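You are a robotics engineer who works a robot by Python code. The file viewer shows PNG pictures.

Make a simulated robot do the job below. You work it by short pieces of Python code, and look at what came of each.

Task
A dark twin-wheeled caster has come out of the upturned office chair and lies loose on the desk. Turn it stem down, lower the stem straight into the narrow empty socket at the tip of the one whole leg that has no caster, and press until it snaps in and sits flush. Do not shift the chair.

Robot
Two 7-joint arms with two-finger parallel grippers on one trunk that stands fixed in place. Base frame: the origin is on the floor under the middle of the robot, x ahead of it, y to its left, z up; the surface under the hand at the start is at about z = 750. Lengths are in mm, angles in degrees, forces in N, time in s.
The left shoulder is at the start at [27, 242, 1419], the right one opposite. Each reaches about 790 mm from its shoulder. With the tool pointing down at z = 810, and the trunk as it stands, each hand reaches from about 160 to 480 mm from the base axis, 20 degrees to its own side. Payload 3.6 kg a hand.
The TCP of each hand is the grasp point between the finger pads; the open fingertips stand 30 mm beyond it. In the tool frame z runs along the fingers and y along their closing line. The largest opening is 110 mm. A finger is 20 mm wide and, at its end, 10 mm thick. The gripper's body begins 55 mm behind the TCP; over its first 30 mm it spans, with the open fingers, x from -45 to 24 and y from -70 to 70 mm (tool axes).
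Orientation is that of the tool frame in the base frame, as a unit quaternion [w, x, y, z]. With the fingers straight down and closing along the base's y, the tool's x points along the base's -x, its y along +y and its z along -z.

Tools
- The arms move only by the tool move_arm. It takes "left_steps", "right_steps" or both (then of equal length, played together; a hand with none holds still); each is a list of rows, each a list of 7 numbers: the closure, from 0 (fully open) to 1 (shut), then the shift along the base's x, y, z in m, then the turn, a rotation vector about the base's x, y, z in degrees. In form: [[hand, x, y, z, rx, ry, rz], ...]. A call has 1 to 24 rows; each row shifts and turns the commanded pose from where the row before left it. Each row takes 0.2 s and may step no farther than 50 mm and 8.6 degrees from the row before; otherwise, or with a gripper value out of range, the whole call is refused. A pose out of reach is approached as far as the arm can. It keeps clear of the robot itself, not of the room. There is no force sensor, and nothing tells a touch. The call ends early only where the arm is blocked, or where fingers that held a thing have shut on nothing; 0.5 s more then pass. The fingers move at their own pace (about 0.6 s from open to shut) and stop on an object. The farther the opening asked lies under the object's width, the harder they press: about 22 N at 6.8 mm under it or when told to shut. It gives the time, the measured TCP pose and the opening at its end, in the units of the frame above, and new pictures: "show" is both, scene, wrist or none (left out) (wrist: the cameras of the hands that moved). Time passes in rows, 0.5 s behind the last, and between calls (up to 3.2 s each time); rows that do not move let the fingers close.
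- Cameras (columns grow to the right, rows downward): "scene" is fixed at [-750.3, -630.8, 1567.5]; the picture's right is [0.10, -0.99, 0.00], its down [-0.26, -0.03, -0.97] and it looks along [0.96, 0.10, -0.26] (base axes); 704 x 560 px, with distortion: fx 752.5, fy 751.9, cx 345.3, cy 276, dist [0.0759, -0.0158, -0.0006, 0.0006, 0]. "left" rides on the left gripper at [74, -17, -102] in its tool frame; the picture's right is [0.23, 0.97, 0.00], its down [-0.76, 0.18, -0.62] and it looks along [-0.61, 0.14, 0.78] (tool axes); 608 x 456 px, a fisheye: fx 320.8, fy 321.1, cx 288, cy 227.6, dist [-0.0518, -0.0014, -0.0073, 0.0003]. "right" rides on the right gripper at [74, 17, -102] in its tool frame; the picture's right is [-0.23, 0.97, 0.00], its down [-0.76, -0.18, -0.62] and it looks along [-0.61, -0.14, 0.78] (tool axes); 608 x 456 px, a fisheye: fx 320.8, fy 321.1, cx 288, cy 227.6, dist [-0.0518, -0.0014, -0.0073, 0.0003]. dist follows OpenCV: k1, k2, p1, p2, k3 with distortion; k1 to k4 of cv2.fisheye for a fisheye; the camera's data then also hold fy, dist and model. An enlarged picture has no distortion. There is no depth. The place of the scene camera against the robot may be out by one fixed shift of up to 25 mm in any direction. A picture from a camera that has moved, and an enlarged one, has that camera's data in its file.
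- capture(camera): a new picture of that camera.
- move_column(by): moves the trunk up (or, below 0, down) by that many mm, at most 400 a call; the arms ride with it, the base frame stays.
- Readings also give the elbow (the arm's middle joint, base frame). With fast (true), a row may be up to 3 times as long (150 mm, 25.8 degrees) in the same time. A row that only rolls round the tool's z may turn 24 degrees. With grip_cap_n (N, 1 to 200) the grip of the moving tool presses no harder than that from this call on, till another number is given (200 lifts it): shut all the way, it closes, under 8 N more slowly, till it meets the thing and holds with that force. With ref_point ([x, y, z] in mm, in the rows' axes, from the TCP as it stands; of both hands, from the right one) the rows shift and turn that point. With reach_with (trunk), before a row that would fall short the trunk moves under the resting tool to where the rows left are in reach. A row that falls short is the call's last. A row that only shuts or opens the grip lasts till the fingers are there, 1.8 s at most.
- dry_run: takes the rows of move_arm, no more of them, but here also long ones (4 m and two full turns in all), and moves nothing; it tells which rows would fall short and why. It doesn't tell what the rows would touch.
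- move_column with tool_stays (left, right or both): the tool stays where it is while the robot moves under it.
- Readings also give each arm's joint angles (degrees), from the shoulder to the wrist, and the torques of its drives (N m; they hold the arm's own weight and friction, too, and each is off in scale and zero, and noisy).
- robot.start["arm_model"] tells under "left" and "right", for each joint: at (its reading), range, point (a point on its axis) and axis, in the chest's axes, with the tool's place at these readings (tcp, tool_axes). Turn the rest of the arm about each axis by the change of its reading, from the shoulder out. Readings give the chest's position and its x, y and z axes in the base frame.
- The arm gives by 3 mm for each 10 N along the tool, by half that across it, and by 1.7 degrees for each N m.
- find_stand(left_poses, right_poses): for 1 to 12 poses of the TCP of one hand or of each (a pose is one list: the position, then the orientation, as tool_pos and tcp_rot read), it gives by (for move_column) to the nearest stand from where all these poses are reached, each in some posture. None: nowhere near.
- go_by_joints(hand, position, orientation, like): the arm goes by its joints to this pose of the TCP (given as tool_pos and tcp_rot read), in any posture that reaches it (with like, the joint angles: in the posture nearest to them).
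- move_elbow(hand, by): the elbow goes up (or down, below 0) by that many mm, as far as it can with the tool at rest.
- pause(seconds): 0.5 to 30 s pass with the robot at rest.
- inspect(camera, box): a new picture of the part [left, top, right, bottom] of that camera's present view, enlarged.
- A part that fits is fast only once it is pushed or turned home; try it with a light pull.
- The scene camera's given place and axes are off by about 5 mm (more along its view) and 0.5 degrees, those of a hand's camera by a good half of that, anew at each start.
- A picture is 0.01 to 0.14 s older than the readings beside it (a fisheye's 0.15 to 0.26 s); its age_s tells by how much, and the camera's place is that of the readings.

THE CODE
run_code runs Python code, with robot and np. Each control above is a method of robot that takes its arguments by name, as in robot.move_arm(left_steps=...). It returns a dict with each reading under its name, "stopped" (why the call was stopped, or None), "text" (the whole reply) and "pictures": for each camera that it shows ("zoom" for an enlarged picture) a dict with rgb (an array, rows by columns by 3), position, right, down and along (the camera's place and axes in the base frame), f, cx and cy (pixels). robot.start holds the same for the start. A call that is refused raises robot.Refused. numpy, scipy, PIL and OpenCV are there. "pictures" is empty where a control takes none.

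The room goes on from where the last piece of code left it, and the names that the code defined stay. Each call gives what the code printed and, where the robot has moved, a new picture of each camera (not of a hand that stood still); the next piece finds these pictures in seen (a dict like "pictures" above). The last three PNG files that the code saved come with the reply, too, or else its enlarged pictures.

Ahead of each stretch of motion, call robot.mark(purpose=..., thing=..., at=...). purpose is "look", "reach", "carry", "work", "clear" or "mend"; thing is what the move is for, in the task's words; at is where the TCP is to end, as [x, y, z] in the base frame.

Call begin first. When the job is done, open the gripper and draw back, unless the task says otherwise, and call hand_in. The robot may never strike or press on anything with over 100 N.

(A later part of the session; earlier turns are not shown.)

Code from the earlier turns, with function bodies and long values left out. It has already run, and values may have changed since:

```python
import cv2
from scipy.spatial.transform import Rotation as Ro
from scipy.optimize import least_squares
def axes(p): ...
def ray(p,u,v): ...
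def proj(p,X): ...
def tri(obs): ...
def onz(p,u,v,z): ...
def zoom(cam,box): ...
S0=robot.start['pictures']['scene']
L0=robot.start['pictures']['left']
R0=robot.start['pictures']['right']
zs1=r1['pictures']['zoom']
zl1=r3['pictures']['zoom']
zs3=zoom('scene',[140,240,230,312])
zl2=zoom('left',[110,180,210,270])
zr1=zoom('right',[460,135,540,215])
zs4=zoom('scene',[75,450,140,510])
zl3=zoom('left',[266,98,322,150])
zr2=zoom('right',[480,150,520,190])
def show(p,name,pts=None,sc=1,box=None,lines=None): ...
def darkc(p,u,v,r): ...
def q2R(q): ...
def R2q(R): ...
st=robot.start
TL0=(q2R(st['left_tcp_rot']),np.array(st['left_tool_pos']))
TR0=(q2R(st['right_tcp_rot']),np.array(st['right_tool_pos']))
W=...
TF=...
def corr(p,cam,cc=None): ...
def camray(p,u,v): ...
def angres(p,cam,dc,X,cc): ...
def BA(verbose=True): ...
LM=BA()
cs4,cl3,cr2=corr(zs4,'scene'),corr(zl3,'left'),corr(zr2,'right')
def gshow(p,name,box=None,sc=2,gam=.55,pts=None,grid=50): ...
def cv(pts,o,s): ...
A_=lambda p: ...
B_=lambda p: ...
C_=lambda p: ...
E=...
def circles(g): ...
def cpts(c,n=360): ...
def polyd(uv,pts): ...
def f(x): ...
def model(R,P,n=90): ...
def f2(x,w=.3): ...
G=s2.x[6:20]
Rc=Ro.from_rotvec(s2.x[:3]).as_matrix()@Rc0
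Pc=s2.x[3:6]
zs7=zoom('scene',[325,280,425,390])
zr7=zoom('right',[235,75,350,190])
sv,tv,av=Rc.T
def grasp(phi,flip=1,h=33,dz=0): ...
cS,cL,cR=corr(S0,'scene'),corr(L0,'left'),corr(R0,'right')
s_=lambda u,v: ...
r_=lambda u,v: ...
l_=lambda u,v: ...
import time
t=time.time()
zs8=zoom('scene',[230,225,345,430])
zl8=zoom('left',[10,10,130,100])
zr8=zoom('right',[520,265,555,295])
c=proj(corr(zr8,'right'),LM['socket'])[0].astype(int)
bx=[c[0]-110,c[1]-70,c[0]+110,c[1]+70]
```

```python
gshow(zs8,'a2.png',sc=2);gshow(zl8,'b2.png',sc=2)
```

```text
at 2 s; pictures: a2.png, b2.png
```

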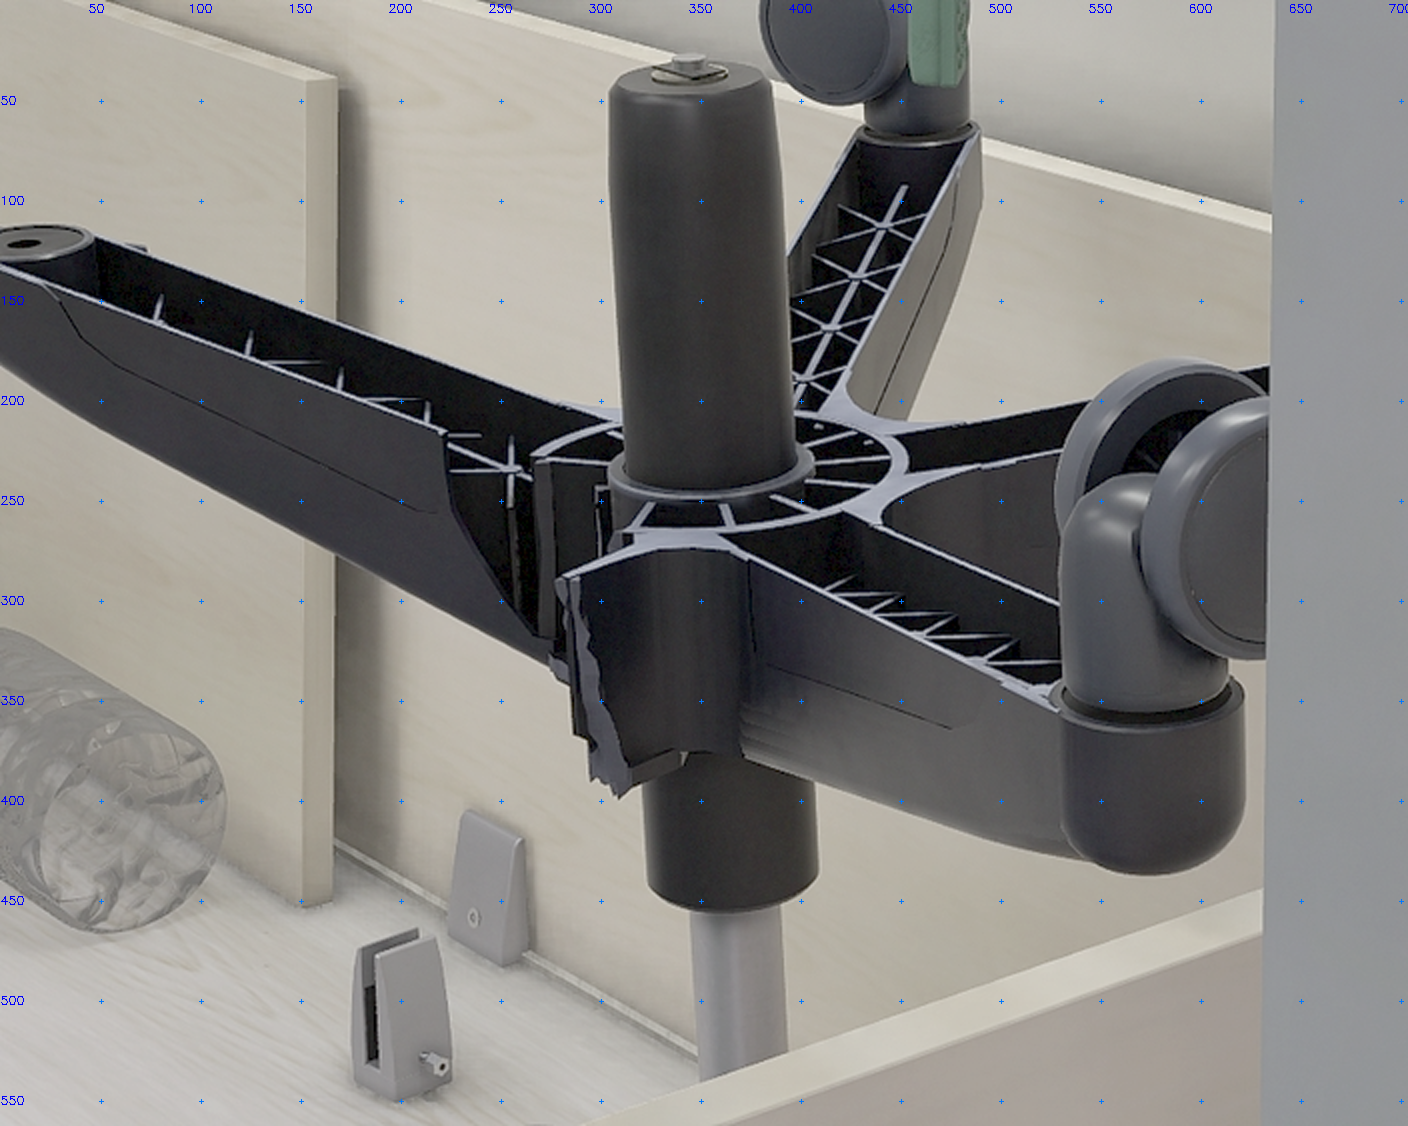

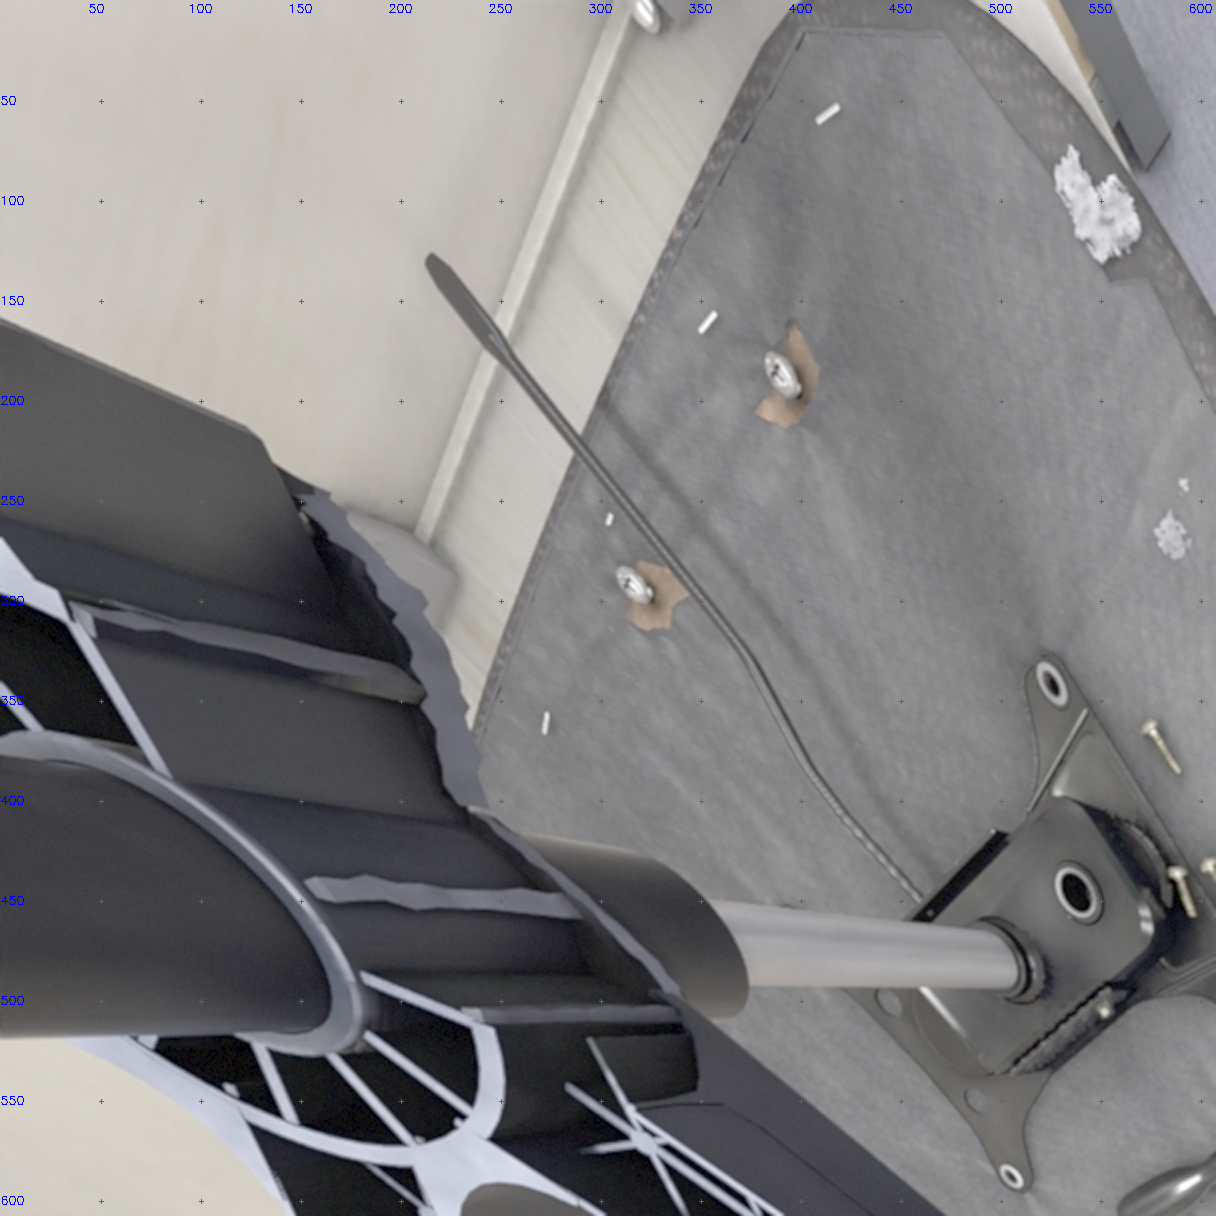

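```python
from scipy.ndimage import map_coordinates,gaussian_filter
def basis(n):
    n=n/np.linalg.norm(n);a=np.cross([0,1,0],n);a/=np.linalg.norm(a);return a,np.cross(n,a),n
def circ3(c,n,r,N=180):
    a,b,n=basis(n);th=np.linspace(0,2*np.pi,N+1);return c+r*(np.outer(np.cos(th),a)+np.outer(np.sin(th),b))
def snap(p,uv,w=4,pol=1,thr=2,sig=.8):
    g=gaussian_filter(255*(p['rgb'].astype(float).mean(2)/255)**1.0,sig);cen=uv.mean(0);out=[]
    for i in range(1,len(uv)-1):
        t=uv[i+1]-uv[i-1];n=np.array([t[1],-t[0]]);n/=np.linalg.norm(n)
        if n@(uv[i]-cen)<0:n=-n
        s=np.arange(-w,w+.01,.2);q=uv[i]+np.outer(s,n);v=map_coordinates(g,[q[:,1],q[:,0]],order=3,prefilter=False);d=np.gradient(v,s);d=d*pol if pol else abs(d);k=d.argmax()
        if 0<k<len(s)-1 and d[k]>thr: out.append(q[k])
    return np.array(out)
a_=lambda p:cv(p,(70,180),5);b_=lambda p:cv(p,(190,230),4);c_=lambda p:cv(p,(239,302),5)
V=[(corr(zs3,'scene'),a_([(443,257),(500,226),(580,215),(660,221),(692,237),(640,264),(550,277),(470,273)]),a_([(136,270),(180,215),(300,165),(500,127),(700,116),(880,129),(970,160),(995,195),(940,245),(800,293),(600,329),(400,339),(250,327),(160,298)])),
(corr(zl2,'left'),b_([(195,410),(235,355),(300,342),(380,365),(440,420),(450,470),(420,515),(350,530),(270,508),(215,460)]),b_([(350,127),(480,170),(600,243),(700,350),(750,470),(752,560),(715,650),(630,722),(520,760),(400,767),(280,750),(160,708),(60,652)])),
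(corr(zr8,'right'),c_([(384,398),(420,340),(520,285),(620,265),(692,298),(650,360),(550,412),(450,431)]),c_([(24,525),(80,410),(250,268),(500,143),(750,78),(920,68),(1050,105),(1096,200),(1040,310),(880,445),(650,560),(400,634),(230,646),(80,615)]))]
EH=[v[1] for v in V];ER=[v[2] for v in V]
def fs(x,use=(0,1,2)):
    n=np.array([x[3],x[4],1]);n/=np.linalg.norm(n);r=[]
    for i in use:
        p=V[i][0];o=x[8+2*i:10+2*i]
        r+=list(polyd(proj(p,circ3(x[:3],n,x[5]))+o,EH[i]))+list(polyd(proj(p,circ3(x[:3]+n*x[7],n,x[6]))+o,ER[i]))
    return np.r_[r,x[8:]*.3,(x[:3]-LM['socket'])*.1]
x=least_squares(fs,np.r_[LM['socket'],0,0,5.7,20,1,np.zeros(6)]).x;print(x)
for it in range(2):
    n=np.array([x[3],x[4],1]);n/=np.linalg.norm(n)
    for i in range(3):
        p=V[i][0];o=x[8+2*i:10+2*i]
        EH[i]=snap(p,proj(p,circ3(x[:3],n,x[5],40))+o,2.5);ER[i]=snap(p,proj(p,circ3(x[:3]+n*x[7],n,x[6],90))+o,2.5)
    s=least_squares(fs,x,loss='soft_l1',f_scale=.3);x=s.x;print(x.round(4).tolist(),np.std(s.fun),[len(e) for e in ER])
for u in range(3): print(u,least_squares(fs,x,args=((u,),),loss='soft_l1',f_scale=.3).x[:8])
SK=x[:3].copy();SN=np.array([x[3],x[4],1]);SN/=np.linalg.norm(SN)
def plane(p,a,b): return np.cross(ray(p,*a)[1],ray(p,*b)[1])
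n1=plane(corr(zs8,'scene'),(689/2,62/2),(743/2,1050/2));n2=plane(corr(zl8,'left'),(750/2,944/2),(1000/2,957.5/2));d=np.cross(n1,n2);print('column',d/d[2])
```

```text
[ 545.219 -166.438 1240.56    -0.017    0.032    5.636   19.612    0.927
   -0.647   -1.452    0.7      0.896   -0.984   -0.853]
[545.3915, -166.422, 1240.4723, -0.0183, 0.0291, 5.6618, 19.6698, 0.9877, -0.9118, -1.3246, -0.055, 0.2114, -0.2497, -0.7662] 0.2398677572013513 [88, 57, 89]
[545.4269, -166.4249, 1240.4637, -0.0183, 0.0295, 5.6627, 19.6728, 0.9862, -0.9719, -1.3536, -0.0923, 0.1247, -0.1268, -0.8433] 0.21297821139015274 [88, 55, 89]
0 [ 545.164 -166.304 1240.838   -0.02     0.029    5.665   19.678    1.011]
1 [ 545.099 -166.298 1240.859   -0.019    0.029    5.671   19.645    0.958]
2 [ 545.151 -166.526 1240.435   -0.017    0.029    5.633   19.655    0.976]
column [-0.014  0.03   1.   ]
at 2 s; pictures: none, as the robot has not moved
```

```python
AM=robot.start['arm_model']
def chest(r): return np.array(r['chest axes'],float).T,np.array(r['chest position'],float)
def fk(h,q,ch):
    m=AM[h];R=np.eye(3);t=np.zeros(3);pts=[]
    for i in range(7):
        p=np.array(m['point'][i]);a=np.array(m['axis'][i]);pts.append(R@p+t)
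        Ri=Ro.from_rotvec(a/np.linalg.norm(a)*np.radians(q[i]-m['at'][i])).as_matrix();t=t+R@(p-Ri@p);R=R@Ri
    pts.append(R@np.array(m['tcp'])+t)
    return ch[0]@R@np.array(m['tool_axes']).T,np.array(pts)@ch[0].T+ch[1]
ch0=chest(st)
print(fk('left',st['left_joint angles'],ch0));print(fk('right',st['right_joint angles'],ch0))
def ik(h,R,P,q0,ch,w=.02):
    rg=np.array(AM[h]['range'])
    def f(q):
        Rq,p=fk(h,q,ch);return np.r_[p[-1]-P,300*Ro.from_matrix(Rq@R.T).as_rotvec(),w*(q-q0)]
    s=least_squares(f,np.clip(q0,rg[:,0]+1e-3,rg[:,1]-1e-3),bounds=(rg[:,0],rg[:,1]));return s.x,np.linalg.norm(s.fun[:6])
Cw=Pc-sv*G[0]+tv*G[1]
def grasp(th,phi,dz=-6):
    th,phi=np.radians([th,phi]);y=np.cos(th)*tv+np.sin(th)*sv;x0=np.cross(y,av);z=av*np.cos(phi)+x0*np.sin(phi)
    return np.c_[np.cross(y,z),y,z],Cw+z*dz
for phi in (10,16,22,28):
    R,P=grasp(42,phi);print(phi,P,R[:,1],R[:,2],[robot.find_stand(left_poses=[list(map(float,P+[dx,0,0]))+R2q(R)])['by'] for dx in (-60,-40,-20,-10,0,10,20)])
def rows_path(R0,P0,R1,P1,n,g0,g1=None,via=None,ease=True,rs=(0,1)):
    g1=g0 if g1 is None else g1;rv=Ro.from_matrix(R1@R0.T).as_rotvec();out=[];pp=P0;rp=0
    for i in range(1,n+1):
        u=i/n;s=(u-np.sin(2*np.pi*u)/(2*np.pi)*.5) if ease else u
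        if via is None: p=P0+(P1-P0)*s
        else:
            c=[P0]+list(via)+[P1]
            while len(c)>1: c=[(1-s)*np.array(a)+s*np.array(b) for a,b in zip(c,c[1:])]
            p=c[0]
        sr=np.clip((s-rs[0])/(rs[1]-rs[0]),0,1)
        out.append([float(g0+(g1-g0)*u)]+list(map(float,(p-pp)/1000))+list(map(float,np.degrees(rv*(sr-rp)))));pp=p;rp=sr
    return out
Rg,Pg=grasp(42,22)
Lrows=rows_path(*TL0,Rg,np.array([535,25,1300.]),16,0)
Rr,pr=fk('right',[155,-5,72,50,20,70,22],ch0);print(Rr,pr)
Rrows=rows_path(*TR0,Rr,pr[-1],16,0)
d=robot.dry_run(left_steps=Lrows,right_steps=Rrows);print(d)
```

```text
(array([[-1.   , -0.   ,  0.001],
       [-0.   ,  1.   , -0.001],
       [-0.001, -0.001, -1.   ]]), array([[  27.465,  174.404, 1419.262],
       [  27.452,  242.404, 1419.276],
       [ 113.474,  243.613, 1456.024],
       [ 315.523,  217.235, 1539.853],
       [ 362.753,  133.821, 1552.755],
       [ 407.653,  -56.794, 1555.615],
       [ 407.635,  -56.798, 1500.607],
       [ 407.737,  -56.909, 1365.585]]))
(array([[-1.   ,  0.   , -0.   ],
       [ 0.   ,  1.   , -0.001],
       [ 0.   , -0.001, -1.   ]]), array([[  27.537, -172.996, 1419.293],
       [  27.55 , -240.996, 1419.279],
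       [ 104.181, -257.227, 1470.488],
       [ 273.996, -322.471, 1594.694],
       [ 244.912, -413.072, 1611.353],
       [ 139.988, -578.468, 1611.272],
       [ 140.006, -578.477, 1556.262],
       [ 139.954, -578.6  , 1421.339]]))
10 [582.601  -1.222 790.726] [-0.979  0.201 -0.043] [ 0.102  0.296 -0.95 ] [-400.0, -500.0, -500.0, -500.0, -500.0, -500.0, -500.0]
16 [582.716  -0.627 790.89 ] [-0.979  0.201 -0.043] [ 0.083  0.197 -0.977] [-400.0, -400.0, -500.0, -500.0, -500.0, -500.0, -500.0]
22 [582.837  -0.018 790.989] [-0.979  0.201 -0.043] [ 0.063  0.095 -0.993] [-400.0, -400.0, -500.0, -500.0, -500.0, -500.0, -500.0]
28 [582.962   0.596 791.023] [-0.979  0.201 -0.043] [ 0.042 -0.007 -0.999] [-400.0, -400.0, -400.0, -500.0, -500.0, -500.0, -500.0]
[[-0.649 -0.735  0.195]
 [-0.286 -0.002 -0.958]
 [ 0.705 -0.678 -0.209]] [[  27.537 -172.996 1419.293]
 [  27.557 -240.996 1419.281]
 [  68.492 -232.827 1503.04 ]
 [ 157.094 -241.477 1704.524]
 [ 180.325 -283.41  1788.391]
 [ 199.256 -414.604 1932.595]
 [ 209.978 -467.309 1921.046]
 [ 236.286 -596.607 1892.856]]
{'stopped': None, 'text': 'every row is in reach', 'every row is in reach': '', 'pictures': {}}
at 2 s; pictures: scene
```

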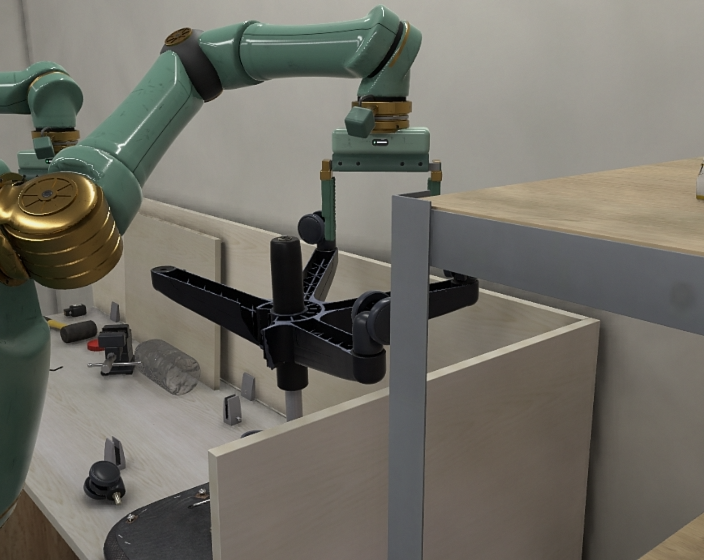

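```python
def pose(r,h='left'): return q2R(r[h+'_tcp_rot']),np.array(r[h+'_tool_pos'],float)
Pl=np.array([538,20,1325.])
Lrows=rows_path(*TL0,Rg,Pl,16,0,.2)
Rr=Ro.from_rotvec([-np.radians(88),0,0]).as_matrix()@TR0[0]
Rrows=rows_path(*TR0,Rr,np.array([115,-585,1940.]),16,0)
d=robot.dry_run(left_steps=Lrows,right_steps=Rrows);print(d['text'])
if d['text']=='every row is in reach':
    robot.mark(purpose='reach',thing='loose caster',at=Pl.tolist())
    r=robot.move_arm(left_steps=Lrows,right_steps=Rrows);print(r['text'])
```

```text
every row is in reach
clock: 5.7
left_tool_pos: [538.2, 19.8, 1325.1]
left_tcp_rot: [0.052, -0.631, 0.774, 0.018]
left_opening: 89.1
left_joint angles: [108.2, -0.2, -103.4, 53.5, -110.9, 112.1, -86.6]
left_joint torques: [14.67, 0.61, 4.75, -2.27, 0.11, 0.05, 0.32]
left_elbow: [327.3, 211.4, 1503.8]
right_tool_pos: [114.1, -584.2, 1938.0]
right_tcp_rot: [-0.003, 0.0, 0.721, -0.693]
right_opening: 110.1
right_joint angles: [145.9, 5.8, 24.0, 56.7, 57.0, 81.5, 46.0]
right_joint torques: [3.56, -4.47, -0.84, -1.8, 0.47, -0.92, -0.15]
right_elbow: [184.4, -284.1, 1689.6]
left joints allow a turn about the tool's z of: [80.0, -270.0]
right joints allow a turn about the tool's z of: [130.0, -250.0]
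trunk travel left (down, up): [-532.0, 231.0]
chest position: [7.8, 0.5, 1419.5]
chest axes: [[0.9998, 0.0, -0.019], [0.0, 1.0, 0.0001], [0.019, -0.0001, 0.9998]]
at 6 s; pictures: scene, right, left
```

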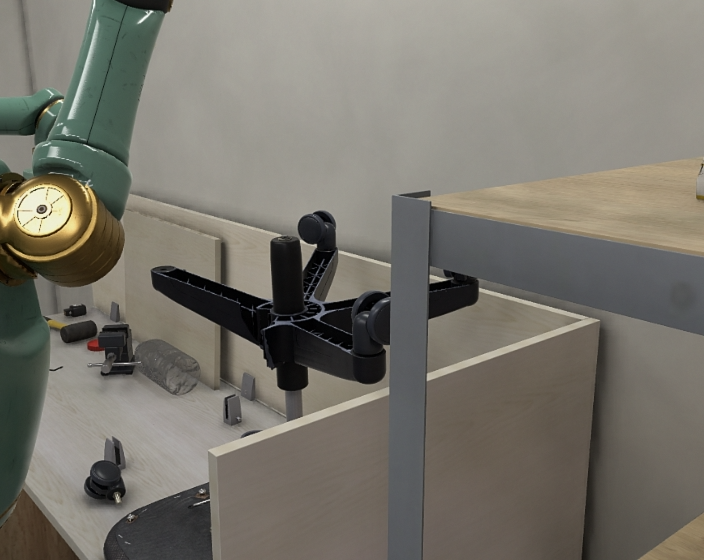

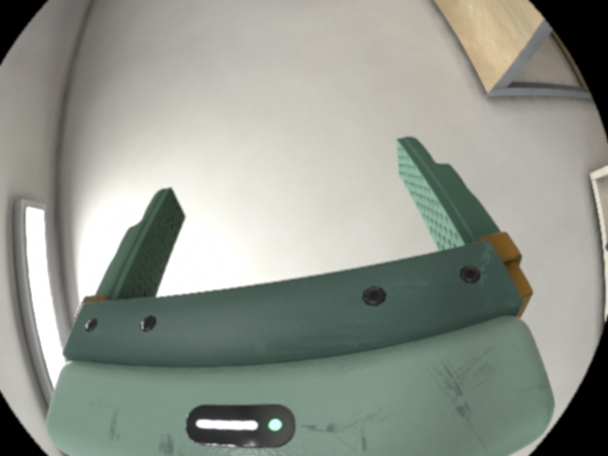

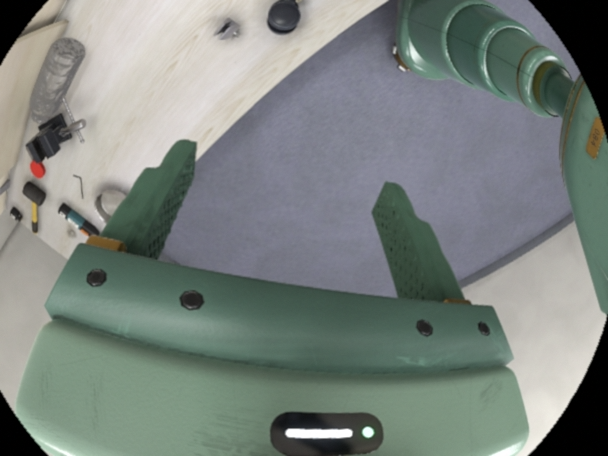

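```python
L1=seen['left'];TL1=pose(r);zl9=zoom('left',[200,0,320,80])
robot.mark(purpose='reach',thing='loose caster',at=[538,20,965])
r=robot.move_column(by=-360);print(r['text'])
for h in ('left','right'): print(fk(h,r[h+'_joint angles'],chest(r))[1][[1,3,5,7]].round(0))
```

```text
clock: 10.7
left_tool_pos: [538.5, 19.7, 967.9]
left_tcp_rot: [0.053, -0.632, 0.773, 0.018]
left_opening: 89.1
left_joint angles: [131.3, 9.7, -104.0, 85.5, -103.2, 105.8, -63.3]
left_joint torques: [12.07, -0.22, 5.44, -2.47, 0.14, 0.14, 0.19]
left_elbow: [407.3, 269.0, 1179.0]
right_tool_pos: [114.4, -585.1, 1579.8]
right_tcp_rot: [-0.001, -0.001, 0.72, -0.694]
right_opening: 110.1
right_joint angles: [169.8, 10.6, 14.5, 57.1, 64.3, 88.0, 32.4]
right_joint torques: [1.36, -5.04, -0.52, -2.41, 0.67, -0.73, -0.13]
right_elbow: [234.0, -304.0, 1337.7]
trunk travel left (down, up): [-172.0, 591.0]
chest position: [102.8, 0.2, 1059.2]
chest axes: [[0.9586, 0.0, -0.2848], [0.0, 1.0, 0.0002], [0.2848, -0.0002, 0.9586]]
[[ 122.  242. 1054.]
 [ 408.  267. 1178.]
 [ 525.    3. 1157.]
 [ 537.   21.  968.]]
[[ 122. -241. 1054.]
 [ 234. -306. 1339.]
 [ 114. -395. 1587.]
 [ 114. -584. 1580.]]
at 11 s; pictures: scene, right, left, 115_zoom.png
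```

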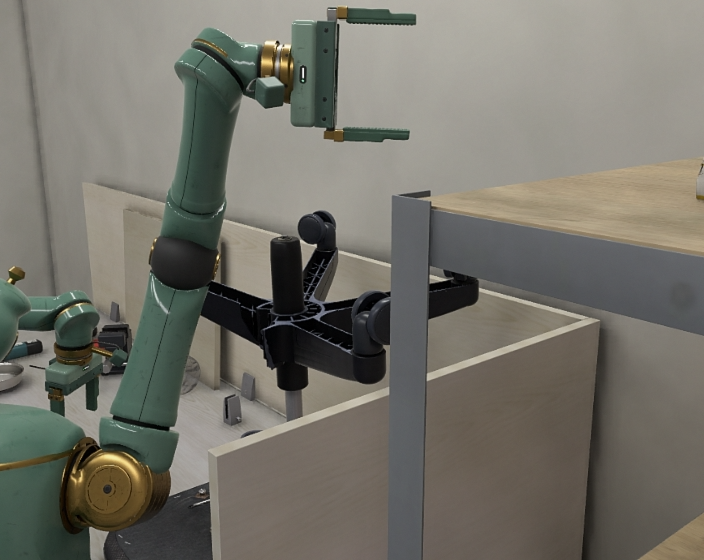

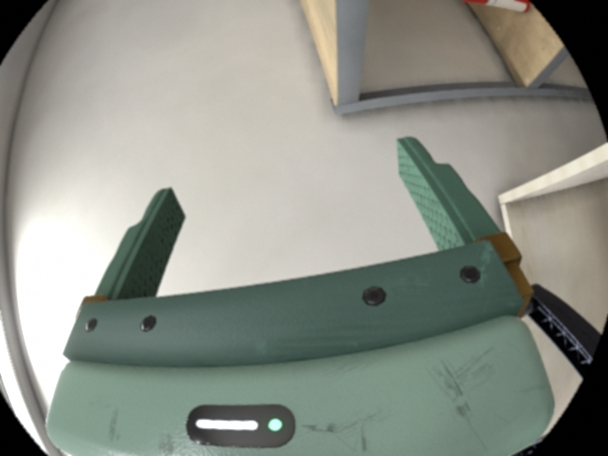

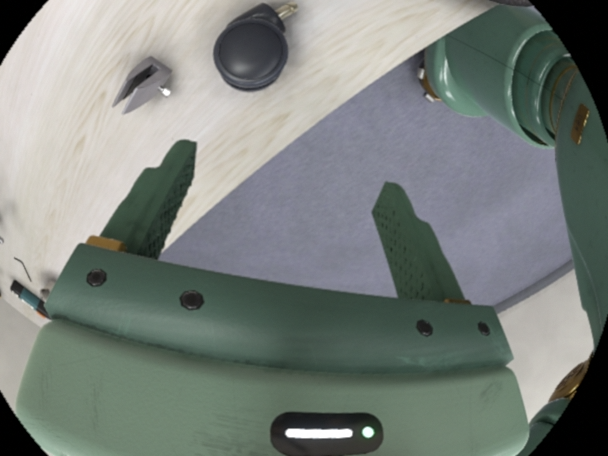

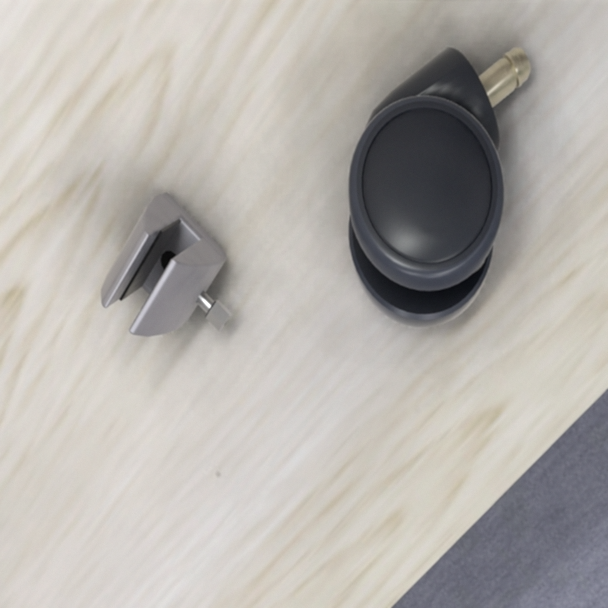

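```python
L2=seen['left'];TL2=pose(r);TR2=pose(r,'right');S2=seen['scene']
zl10=zoom('left',[200,0,310,100]);c10=corr(zl10,'left')
gshow(zl10,'a.png',sc=1.6,pts=proj(c10,model(Rc,Pc)))
print(TL2[0].T@(L2['position']-TL2[1]),axes(L2)@TL2[0])
rows=rows_path(*TL2,Rg,Pg,10,.2,via=[Pg-Rg[:,2]*130,Pg-Rg[:,2]*80])
print(robot.dry_run(left_steps=rows)['text'])
print(ik('left',Rg,Pg,np.array(r['left_joint angles']),chest(r)))
print(robot.find_stand(left_poses=[list(map(float,Pg))+R2q(Rg)])['text'])
```

```text
[  73.274  -14.824 -101.023] [[ 0.225  0.974 -0.   ]
 [-0.762  0.176 -0.624]
 [-0.608  0.14   0.782]]
every row is in reach
(array([ 110.218,    1.439, -110.755,   70.218, -111.417,   90.131,
        -60.138]), np.float64(0.003458791717353313))
by: -100.0
at 11 s; pictures: scene, a.png
```

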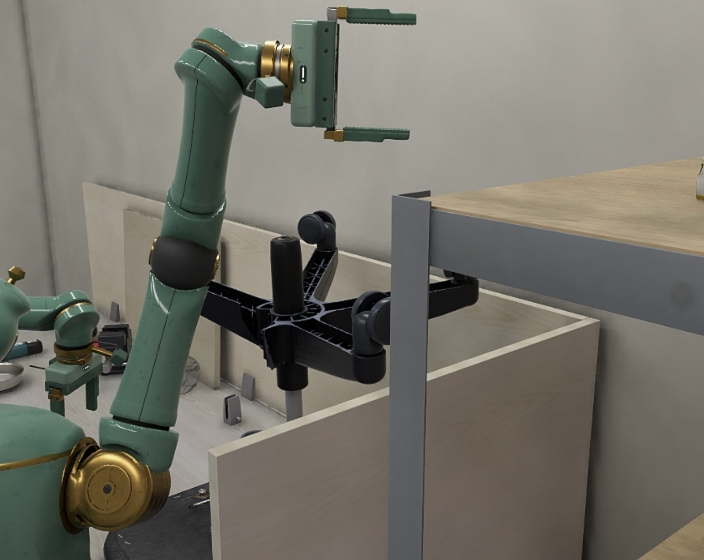

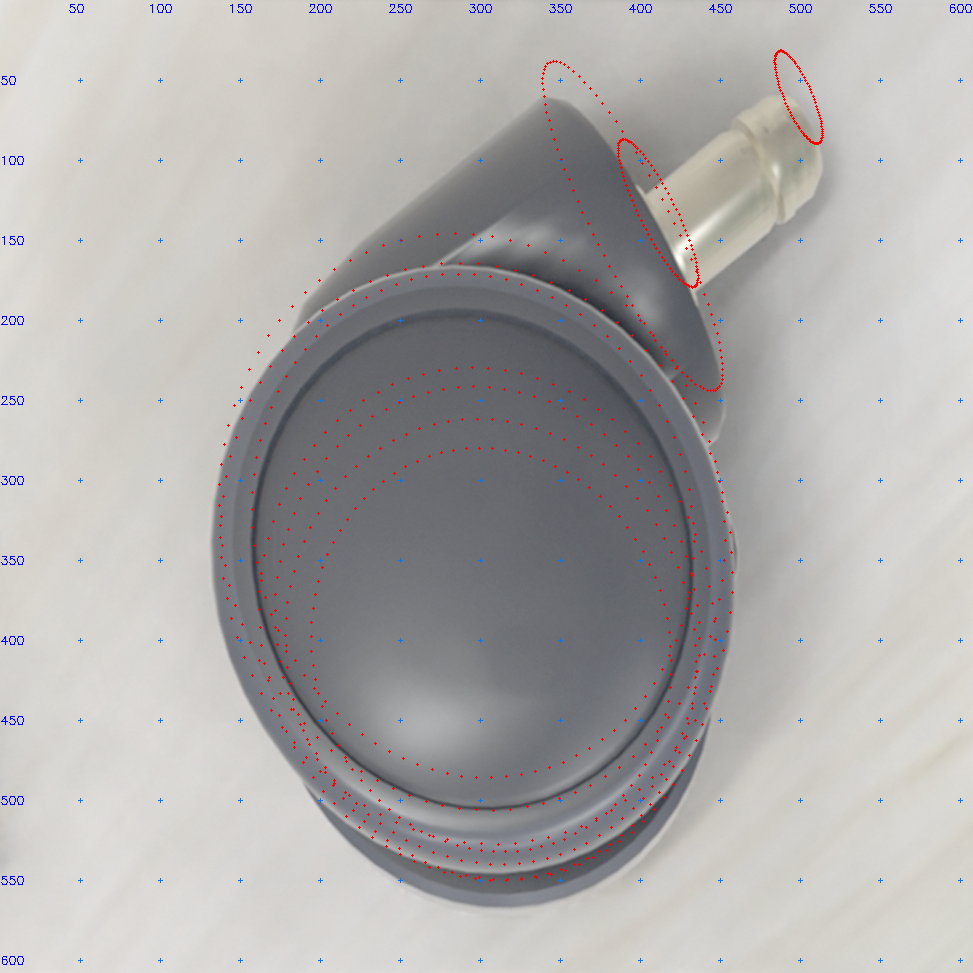

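```python
R2=seen['right']
def mount(h):
    sg=1 if h=='left' else -1
    A=np.array([[.2255*sg,.974,0],[-.762,.1765*sg,-.623],[-.607,.1402*sg,.782]]);u,_,vt=np.linalg.svd(A);return u@vt,np.array([74,-17*sg,-102.])
def campose(p,h='left'):
    A,m=mount(h);u,_,vt=np.linalg.svd(axes(p).T@A);R=u@vt;return R,np.array(p['position'])-R@m
for p,T,h in ((L0,TL0,'left'),(zl1,TL0,'left'),(L1,TL1,'left'),(zl9,TL1,'left'),(L2,TL2,'left'),(zl10,TL2,'left'),(R0,TR0,'right'),(R2,TR2,'right')):
    R,P=campose(p,h);print(h,P,T[1],np.degrees(Ro.from_matrix(R@T[0].T).as_rotvec()))
zs9=zoom('scene',[260,0,440,150]);zs10=zoom('scene',[30,335,130,420]);zl11=zoom('left',[90,30,230,170])
gshow(zs9,'a.png',sc=1.5,gam=.8);gshow(zs10,'b.png',sc=1.5,gam=.8);gshow(zl11,'c.png',sc=1.5,gam=1.3,pts=proj(corr(zl11,'left'),[LM['spot1'],LM['clampscrew']]))
```

```text
left [ 406.124  -58.624 1365.041] [ 407.8  -58.8 1363.6] [-0.061  0.032 -0.05 ]
left [ 406.127  -58.631 1364.942] [ 407.8  -58.8 1363.6] [-0.057  0.032 -0.06 ]
left [ 537.265   20.984 1324.786] [ 538.2   19.8 1325.1] [-0.024 -0.139  0.141]
left [ 537.422   20.984 1324.789] [ 538.2   19.8 1325.1] [-0.023 -0.156  0.122]
left [536.575  20.993 966.971] [538.5  19.7 967.9] [ 0.036  0.024 -0.03 ]
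left [536.519  21.096 966.772] [538.5  19.7 967.9] [ 0.037  0.054 -0.026]
right [ 141.342 -578.574 1421.126] [ 140.2 -580.1 1420.9] [ 0.048 -0.031 -0.047]
right [ 116.138 -584.505 1579.605] [ 114.4 -585.1 1579.8] [-0.027 -0.098 -0.046]
at 11 s; pictures: a.png, b.png, c.png
```

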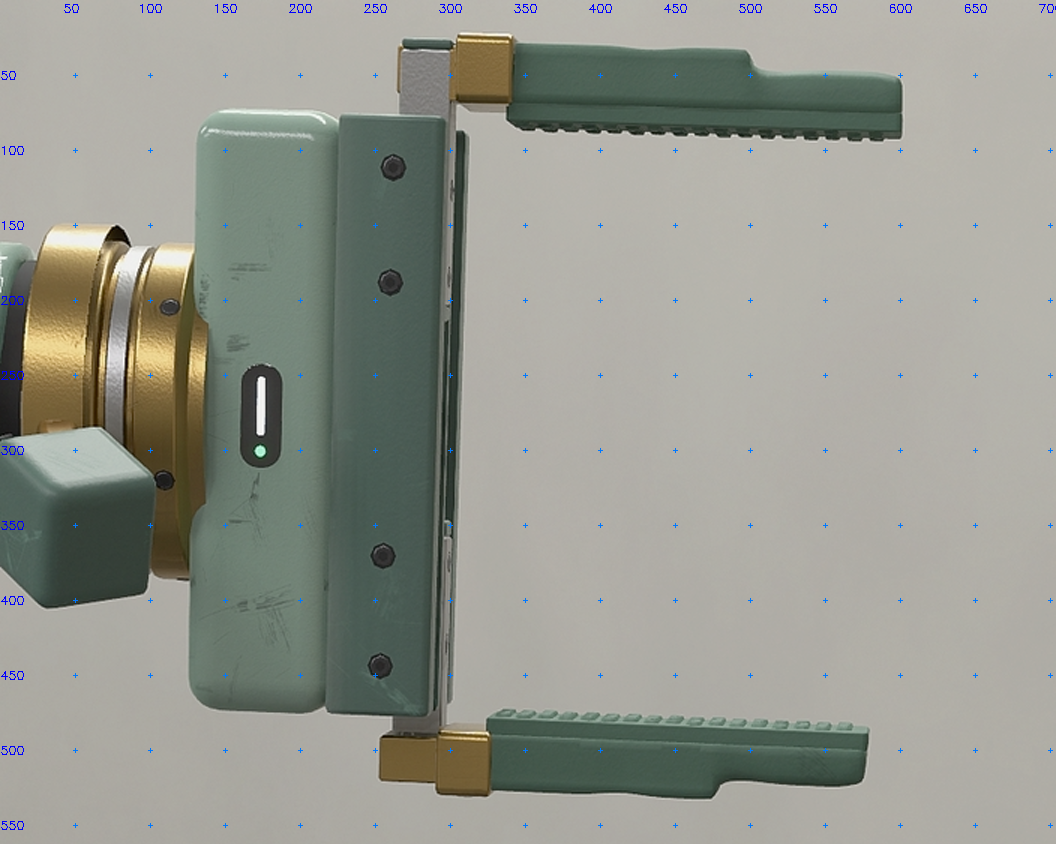

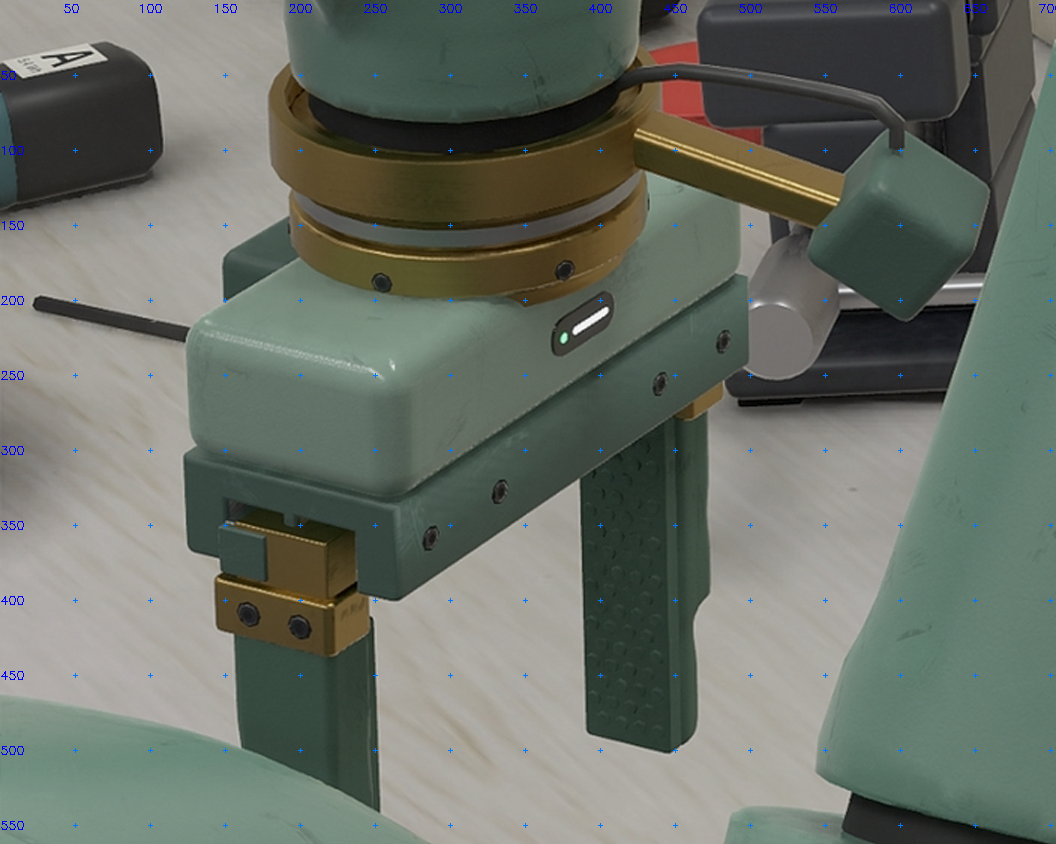

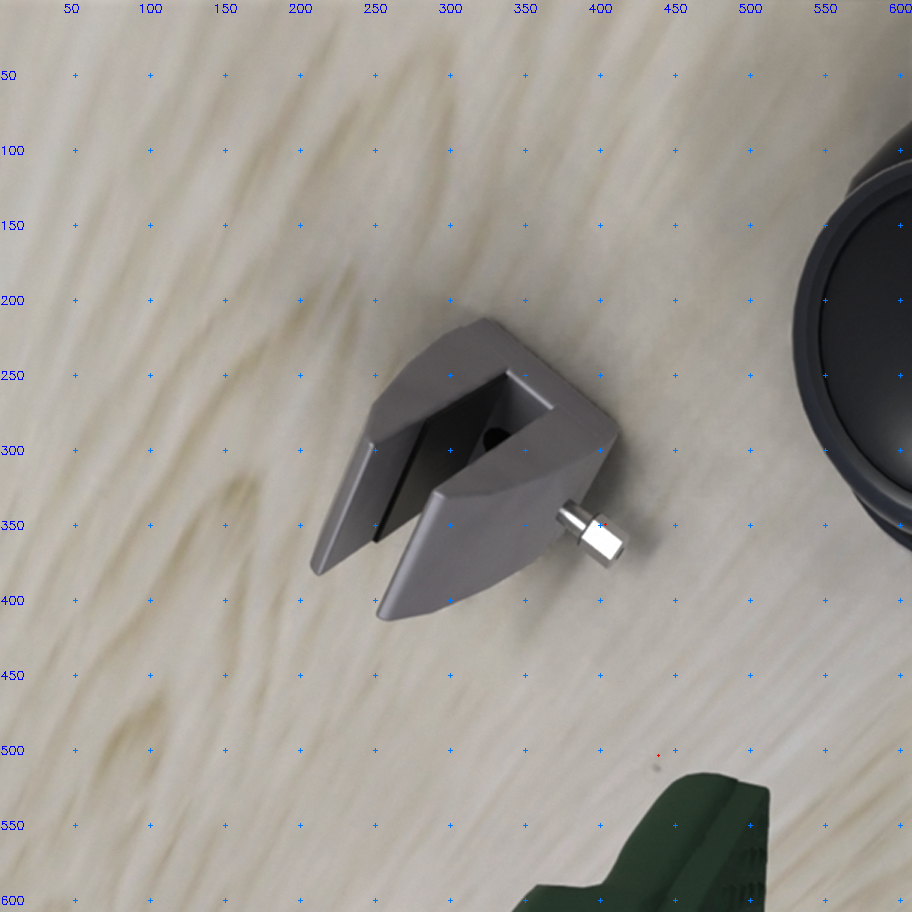

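```python
cTL0,cTR0,cTL2,cTR2=campose(L0),campose(R0,'right'),campose(L2),campose(R2,'right')
TF=[(c,p,u,v,cTL0 if T is TL0 else cTR0 if T is TR0 else T,k) for c,p,u,v,T,k in TF]
for i,(u,v) in enumerate([(393,167),(390,282),(383,555),(380,665)]):
    c=darkc(zs9,u/1.5,v/1.5,15);TF.append(('scene',zs9,*c,cTR2,('s',i)))
for i,(u,v) in enumerate([(724,341),(660,384),(500,492),(431,538)]):
    TF.append(('scene',zs10,*cv((u,v),0,1.5),cTL2,('s',i)))
W['spot1']+=[('left',zl11,*cv((657,768),0,1.5)),('left',zl9,218.5,474)]
W['clampscrew']+=[('left',zl11,*cv((604,541),0,1.5)),('left',zl9,219,315)]
gro10=cv([(253,530),(270,440),(315,370),(380,328),(465,313),(545,335),(615,390),(670,475),(692,580),(680,670),(630,755),(560,800),(490,808),(410,790),(330,730),(272,640)],0,1.6)
ec=cv2.fitEllipse(gro10.astype(np.float32))[0];print(ec)
W['wheelc']=[('scene',zs4,*cv2.fitEllipse(E[0][2].astype(np.float32))[0]),('left',zl3,*cv2.fitEllipse(E[8][2].astype(np.float32))[0]),('right',zr2,*cv2.fitEllipse(E[14][2].astype(np.float32))[0]),('left',zl10,*ec),('left',zl9,427.5,186.5)]
W['socket']=[(c,p,*cv2.fitEllipse(e.astype(np.float32))[0]) for (c,p),e in zip((('scene',zs3),('left',zl2),('right',zr8)),EH)]
LM=BA()
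```

```text
(295.48260498046875, 350.5343933105469)
socket scene [ 544.7 -165.  1240.9] 0.4
socket left [ 544.7 -165.  1240.9] 0.14
socket right [ 544.7 -165.  1240.9] 0.07
wheelc scene [579.   -8.5 808.3] 1.45
wheelc left [579.   -8.5 808.3] 0.16
wheelc right [579.   -8.5 808.3] 0.93
wheelc left [579.   -8.5 808.3] 0.59
wheelc left [579.   -8.5 808.3] 0.25
screw1 scene [ 413.8 -122.6  817.5] 0.47
screw1 left [ 413.8 -122.6  817.5] 0.34
screw1 right [ 413.8 -122.6  817.5] 0.75
screw2 scene [ 506.9 -225.4  816.6] 0.8
screw2 left [ 506.9 -225.4  816.6] 0.69
st1 scene [ 345.9 -143.1  812. ] 0.12
st1 left [ 345.9 -143.1  812. ] 0.02
st1 right [ 345.9 -143.1  812. ] 0.19
st2 scene [ 363.4 -124.   811.6] 0.15
st2 left [ 363.4 -124.   811.6] 0.09
st2 right [ 363.4 -124.   811.6] 0.25
st3 scene [ 444.1 -136.4  810.8] 0.31
st3 left [ 444.1 -136.4  810.8] 0.16
st3 right [ 444.1 -136.4  810.8] 0.41
st4 scene [ 492.4 -181.5  810.6] 0.06
st4 left [ 492.4 -181.5  810.6] 0.17
st4 right [ 492.4 -181.5  810.6] 0.19
st0 left [ 292.9 -180.3  812. ] 0.04
st0 right [ 292.9 -180.3  812. ] 0.06
sdtip scene [ 441.1 -219.2  823.2] 0.84
sdtip left [ 441.1 -219.2  823.2] 0.28
sdtip right [ 441.1 -219.2  823.2] 0.81
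ring left [ 362.5 -377.4  853.1] 0.32
ring right [ 362.5 -377.4  853.1] 0.37
eye left [ 558.6 -477.7  811.2] 0.24
eye right [ 558.6 -477.7  811.2] 0.28
clampscrew left [672.   41.4 767.8] 0.69
clampscrew right [672.   41.4 767.8] 0.73
clampscrew left [672.   41.4 767.8] 0.13
clampscrew left [672.   41.4 767.8] 0.49
spot1 scene [682.6 108.  749. ] 0.3
spot1 left [682.6 108.  749. ] 0.52
spot1 right [682.6 108.  749. ] 0.3
spot1 left [682.6 108.  749. ] 0.04
spot1 left [682.6 108.  749. ] 0.56
spot2 scene [638.5 -68.8 749.5] 0.03
spot2 left [638.5 -68.8 749.5] 0.03
('s', 0) left 0.05
('s', 0) right 0.06
('s', 0) scene 0.33
('s', 1) left 0.03
('s', 1) right 0.03
('s', 1) scene 0.28
('s', 2) left 0.07
('s', 2) right 0.04
('s', 2) scene 0.18
('s', 3) left 0.06
('s', 3) right 0.07
('s', 3) scene 0.23
('f', (1, -1)) left 0.33
('f', (-1, -1)) left 0.53
('f', (1, 1)) left 0.52
('f', (-1, 1)) left 0.43
('f', (1, -1)) right 0.09
('f', (-1, -1)) right 0.07
('s', 0) scene 0.26
('s', 1) scene 0.24
('s', 2) scene 0.21
('s', 3) scene 0.23
('s', 0) scene 0.39
('s', 1) scene 0.23
('s', 2) scene 0.2
('s', 3) scene 0.13
scene [ -5.561 -19.667   2.962  -0.246   0.17    0.235] [1.167 1.441 1.777 0.076 0.066 0.057]
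left [-1.708  0.254  2.87  -0.24   0.311 -0.088] [0.168 0.306 0.405 0.033 0.051 0.059]
right [ 3.208  1.269  1.155  0.296 -0.363  0.065] [0.136 0.304 0.402 0.058 0.035 0.058]
g [ 22.83   45.483  24.963 -64.224   9.487  55.399  29.514] cost 30.20434004532542 socket sd [0.558 0.385 0.548]
at 11 s; pictures: none, as the robot has not moved
```

```python
raw={id(cs4):(zs4,'scene'),id(cl3):(zl3,'left'),id(cr2):(zr2,'right')}
D_=lambda p:cv(p,0,1.6)
ERAW=[(*raw[id(p)],k,pts) for p,k,pts in E]+[(zl10,'left','groove',gro10),(zl10,'left','barrel',D_([(570,105),(600,135),(640,188),(680,260),(710,335),(725,400)])),(zl10,'left','tip',D_([(800,107),(815,135),(823,165)])),(zl10,'left','topin',D_([(350,827),(420,862),(500,873),(580,858),(650,815)])),(zl10,'left','botrim',D_([(360,850),(430,882),(500,893),(580,878)]))]
pics=[zs4,zl3,zr2,zl10];EC=[(corr(p,c),[id(q) for q in pics].index(id(p)),k,pts) for p,c,k,pts in ERAW]
def f(x):
    R=Ro.from_rotvec(x[:3]).as_matrix()@Rc;C=circles(x[6:20]);r=[]
    for p,i,k,pts in EC: r+=list(polyd(proj(p,cpts(C[k])@R.T+x[3:6])+x[20+2*i:22+2*i],pts))
    return np.r_[r,x[20:]/3]
s=least_squares(f,np.r_[0,0,0,Pc+[-.8,2.3,.7],G,np.zeros(8)],loss='soft_l1',x_scale=np.r_[.02,.02,.02,np.ones(25)])
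G=s.x[6:20];Rc=Ro.from_rotvec(s.x[:3]).as_matrix()@Rc;Pc=s.x[3:6];sv,tv,av=Rc.T;Cw=Pc-sv*G[0]+tv*G[1]
print(Rc,Pc,Cw,dict(zip('h,t,rg,wg,R,wi,ri,Ro,wo,rb,rc,hc,rt,L'.split(','),G.round(1).tolist())),s.x[20:],np.std(s.fun))
Rg,Pg=grasp(43,22,-5);print(Rg,Pg)
tips=np.array([[x,y,30] for x in(-10,10) for y in(-55,-44,44,55)])@Rg.T+Pg;print(tips[:,2])
gshow(zl10,'a.png',sc=1.6,pts=proj(corr(zl10,'left'),model(Rc,Pc)),grid=0);gshow(zl9,'b.png',[320,20,560,350],sc=3,pts=proj(corr(zl9,'left'),model(Rc,Pc)),grid=0)
```

```text
[[-0.768 -0.626  0.132]
 [-0.515  0.728  0.453]
 [-0.38   0.28  -0.881]] [564.76  -32.213 766.324] [582.368   2.588 786.869] {'h': 39.3, 't': 20.1, 'rg': 24.7, 'wg': 25.1, 'R': 30.3, 'wi': 14.5, 'ri': 28.4, 'Ro': 28.6, 'wo': 25.9, 'rb': 17.9, 'rc': 8.0, 'hc': 3.5, 'rt': 4.9, 'L': 24.4} [-6.399  3.542 -0.546  0.781  1.349 -0.136  2.322  2.281] 1.2836711481310286
[[-0.175 -0.982  0.072]
 [-0.979  0.181  0.093]
 [-0.105 -0.054 -0.993]] [582.007   2.121 791.834]
[766.08  765.482 760.701 760.104 763.984 763.386 758.605 758.007]
at 11 s; pictures: a.png, b.png
```

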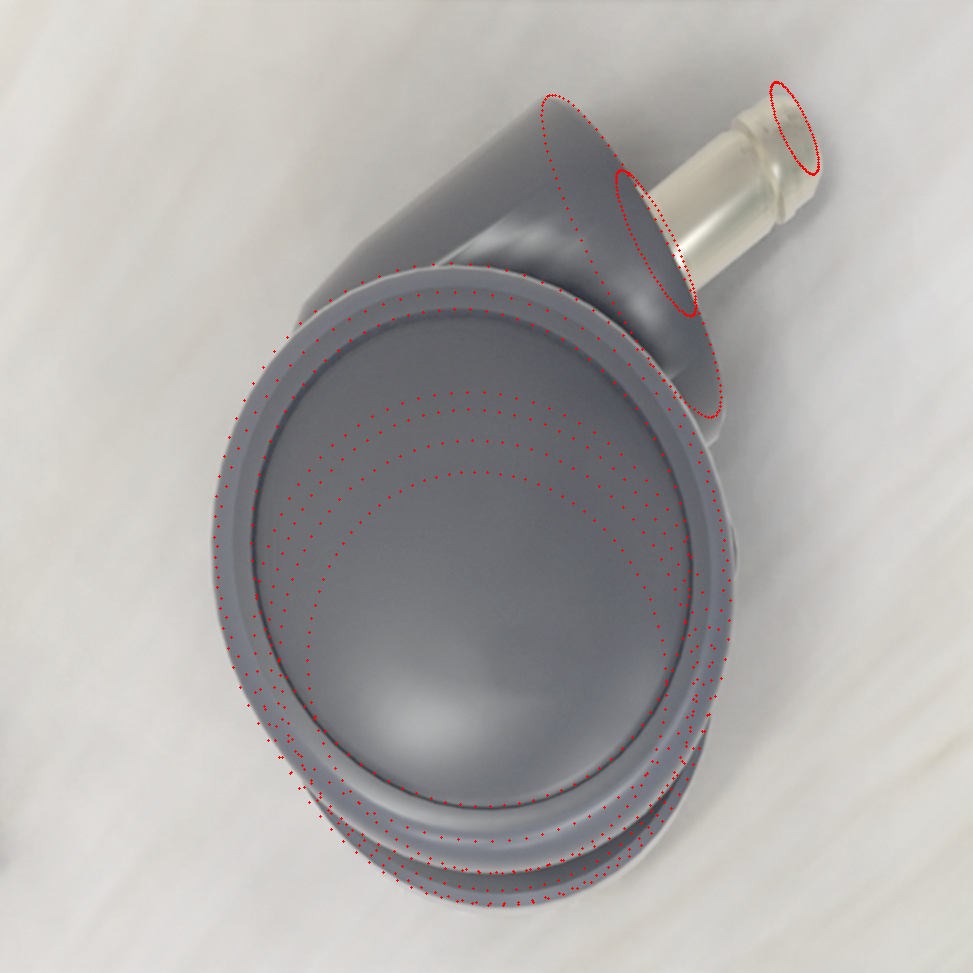

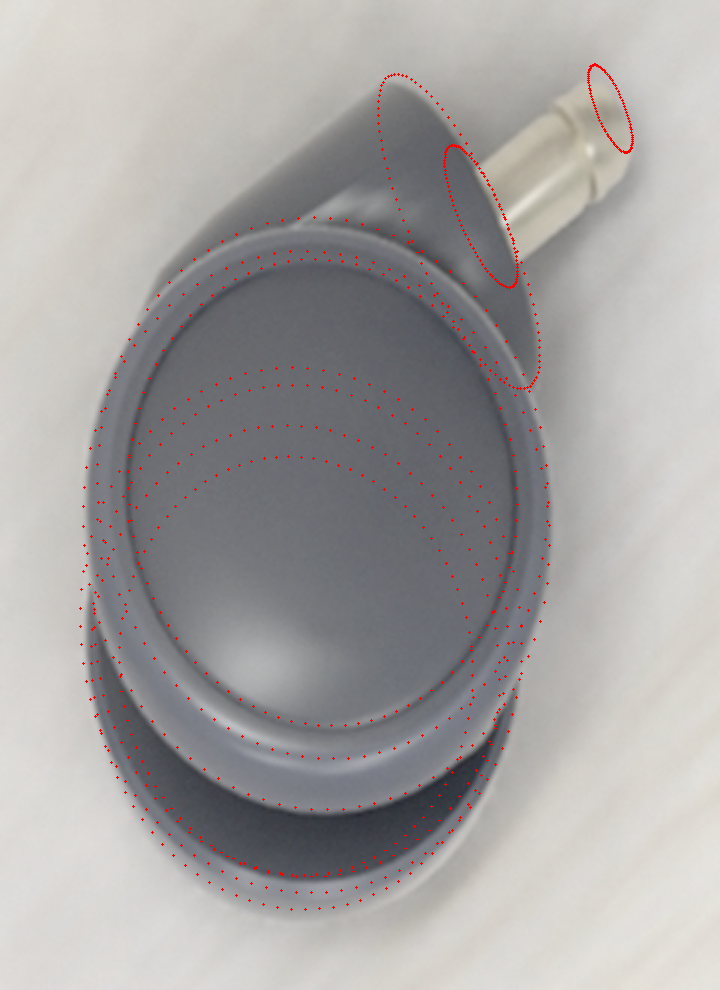

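```python
cur=campose(zl10)
rows=rows_path(*cur,Rg,Pg,10,.2,via=[Pg-Rg[:,2]*120,Pg-Rg[:,2]*50])
robot.mark(purpose='reach',thing='loose caster',at=Pg.tolist())
r=robot.move_arm(left_steps=rows,show='wrist');print(r['text'])
L3=r['pictures']['left'];print(campose(L3),Pg)
zl12=zoom('left',[160,20,440,300]);gshow(zl12,'a.png',sc=1.6,pts=proj(corr(zl12,'left'),model(Rc,Pc)),grid=0)
```

```text
clock: 13.4
left_tool_pos: [582.2, 2.6, 789.8]
left_tcp_rot: [0.06, -0.639, 0.766, 0.014]
left_opening: 89.1
left_joint angles: [110.7, 2.0, -111.4, 71.5, -111.4, 89.2, -57.8]
left_joint torques: [13.2, -0.93, 4.95, -1.18, 0.08, 0.06, 0.24]
left_elbow: [435.0, 225.6, 1063.8]
right_tool_pos: [114.7, -585.7, 1579.4]
right_tcp_rot: [-0.001, -0.001, 0.72, -0.694]
right_opening: 110.1
right_joint angles: [169.6, 10.5, 14.6, 57.3, 64.3, 87.9, 32.4]
right_joint torques: [1.41, -5.03, -0.79, -2.43, 0.63, -0.62, -0.12]
right_elbow: [234.7, -303.4, 1340.8]
left joints allow a turn about the tool's z of: [110.0, -250.0]
trunk travel left (down, up): [-172.0, 591.0]
chest position: [102.8, 0.3, 1059.2]
chest axes: [[0.9586, 0.0, -0.2848], [0.0, 1.0, 0.0001], [0.2848, -0.0001, 0.9586]]
(array([[-0.173, -0.982,  0.074],
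       [-0.979,  0.18 ,  0.096],
       [-0.108, -0.055, -0.993]]), array([581.824,   3.742, 791.706])) [582.007   2.121 791.834]
at 13 s; pictures: scene, left, a.png
```

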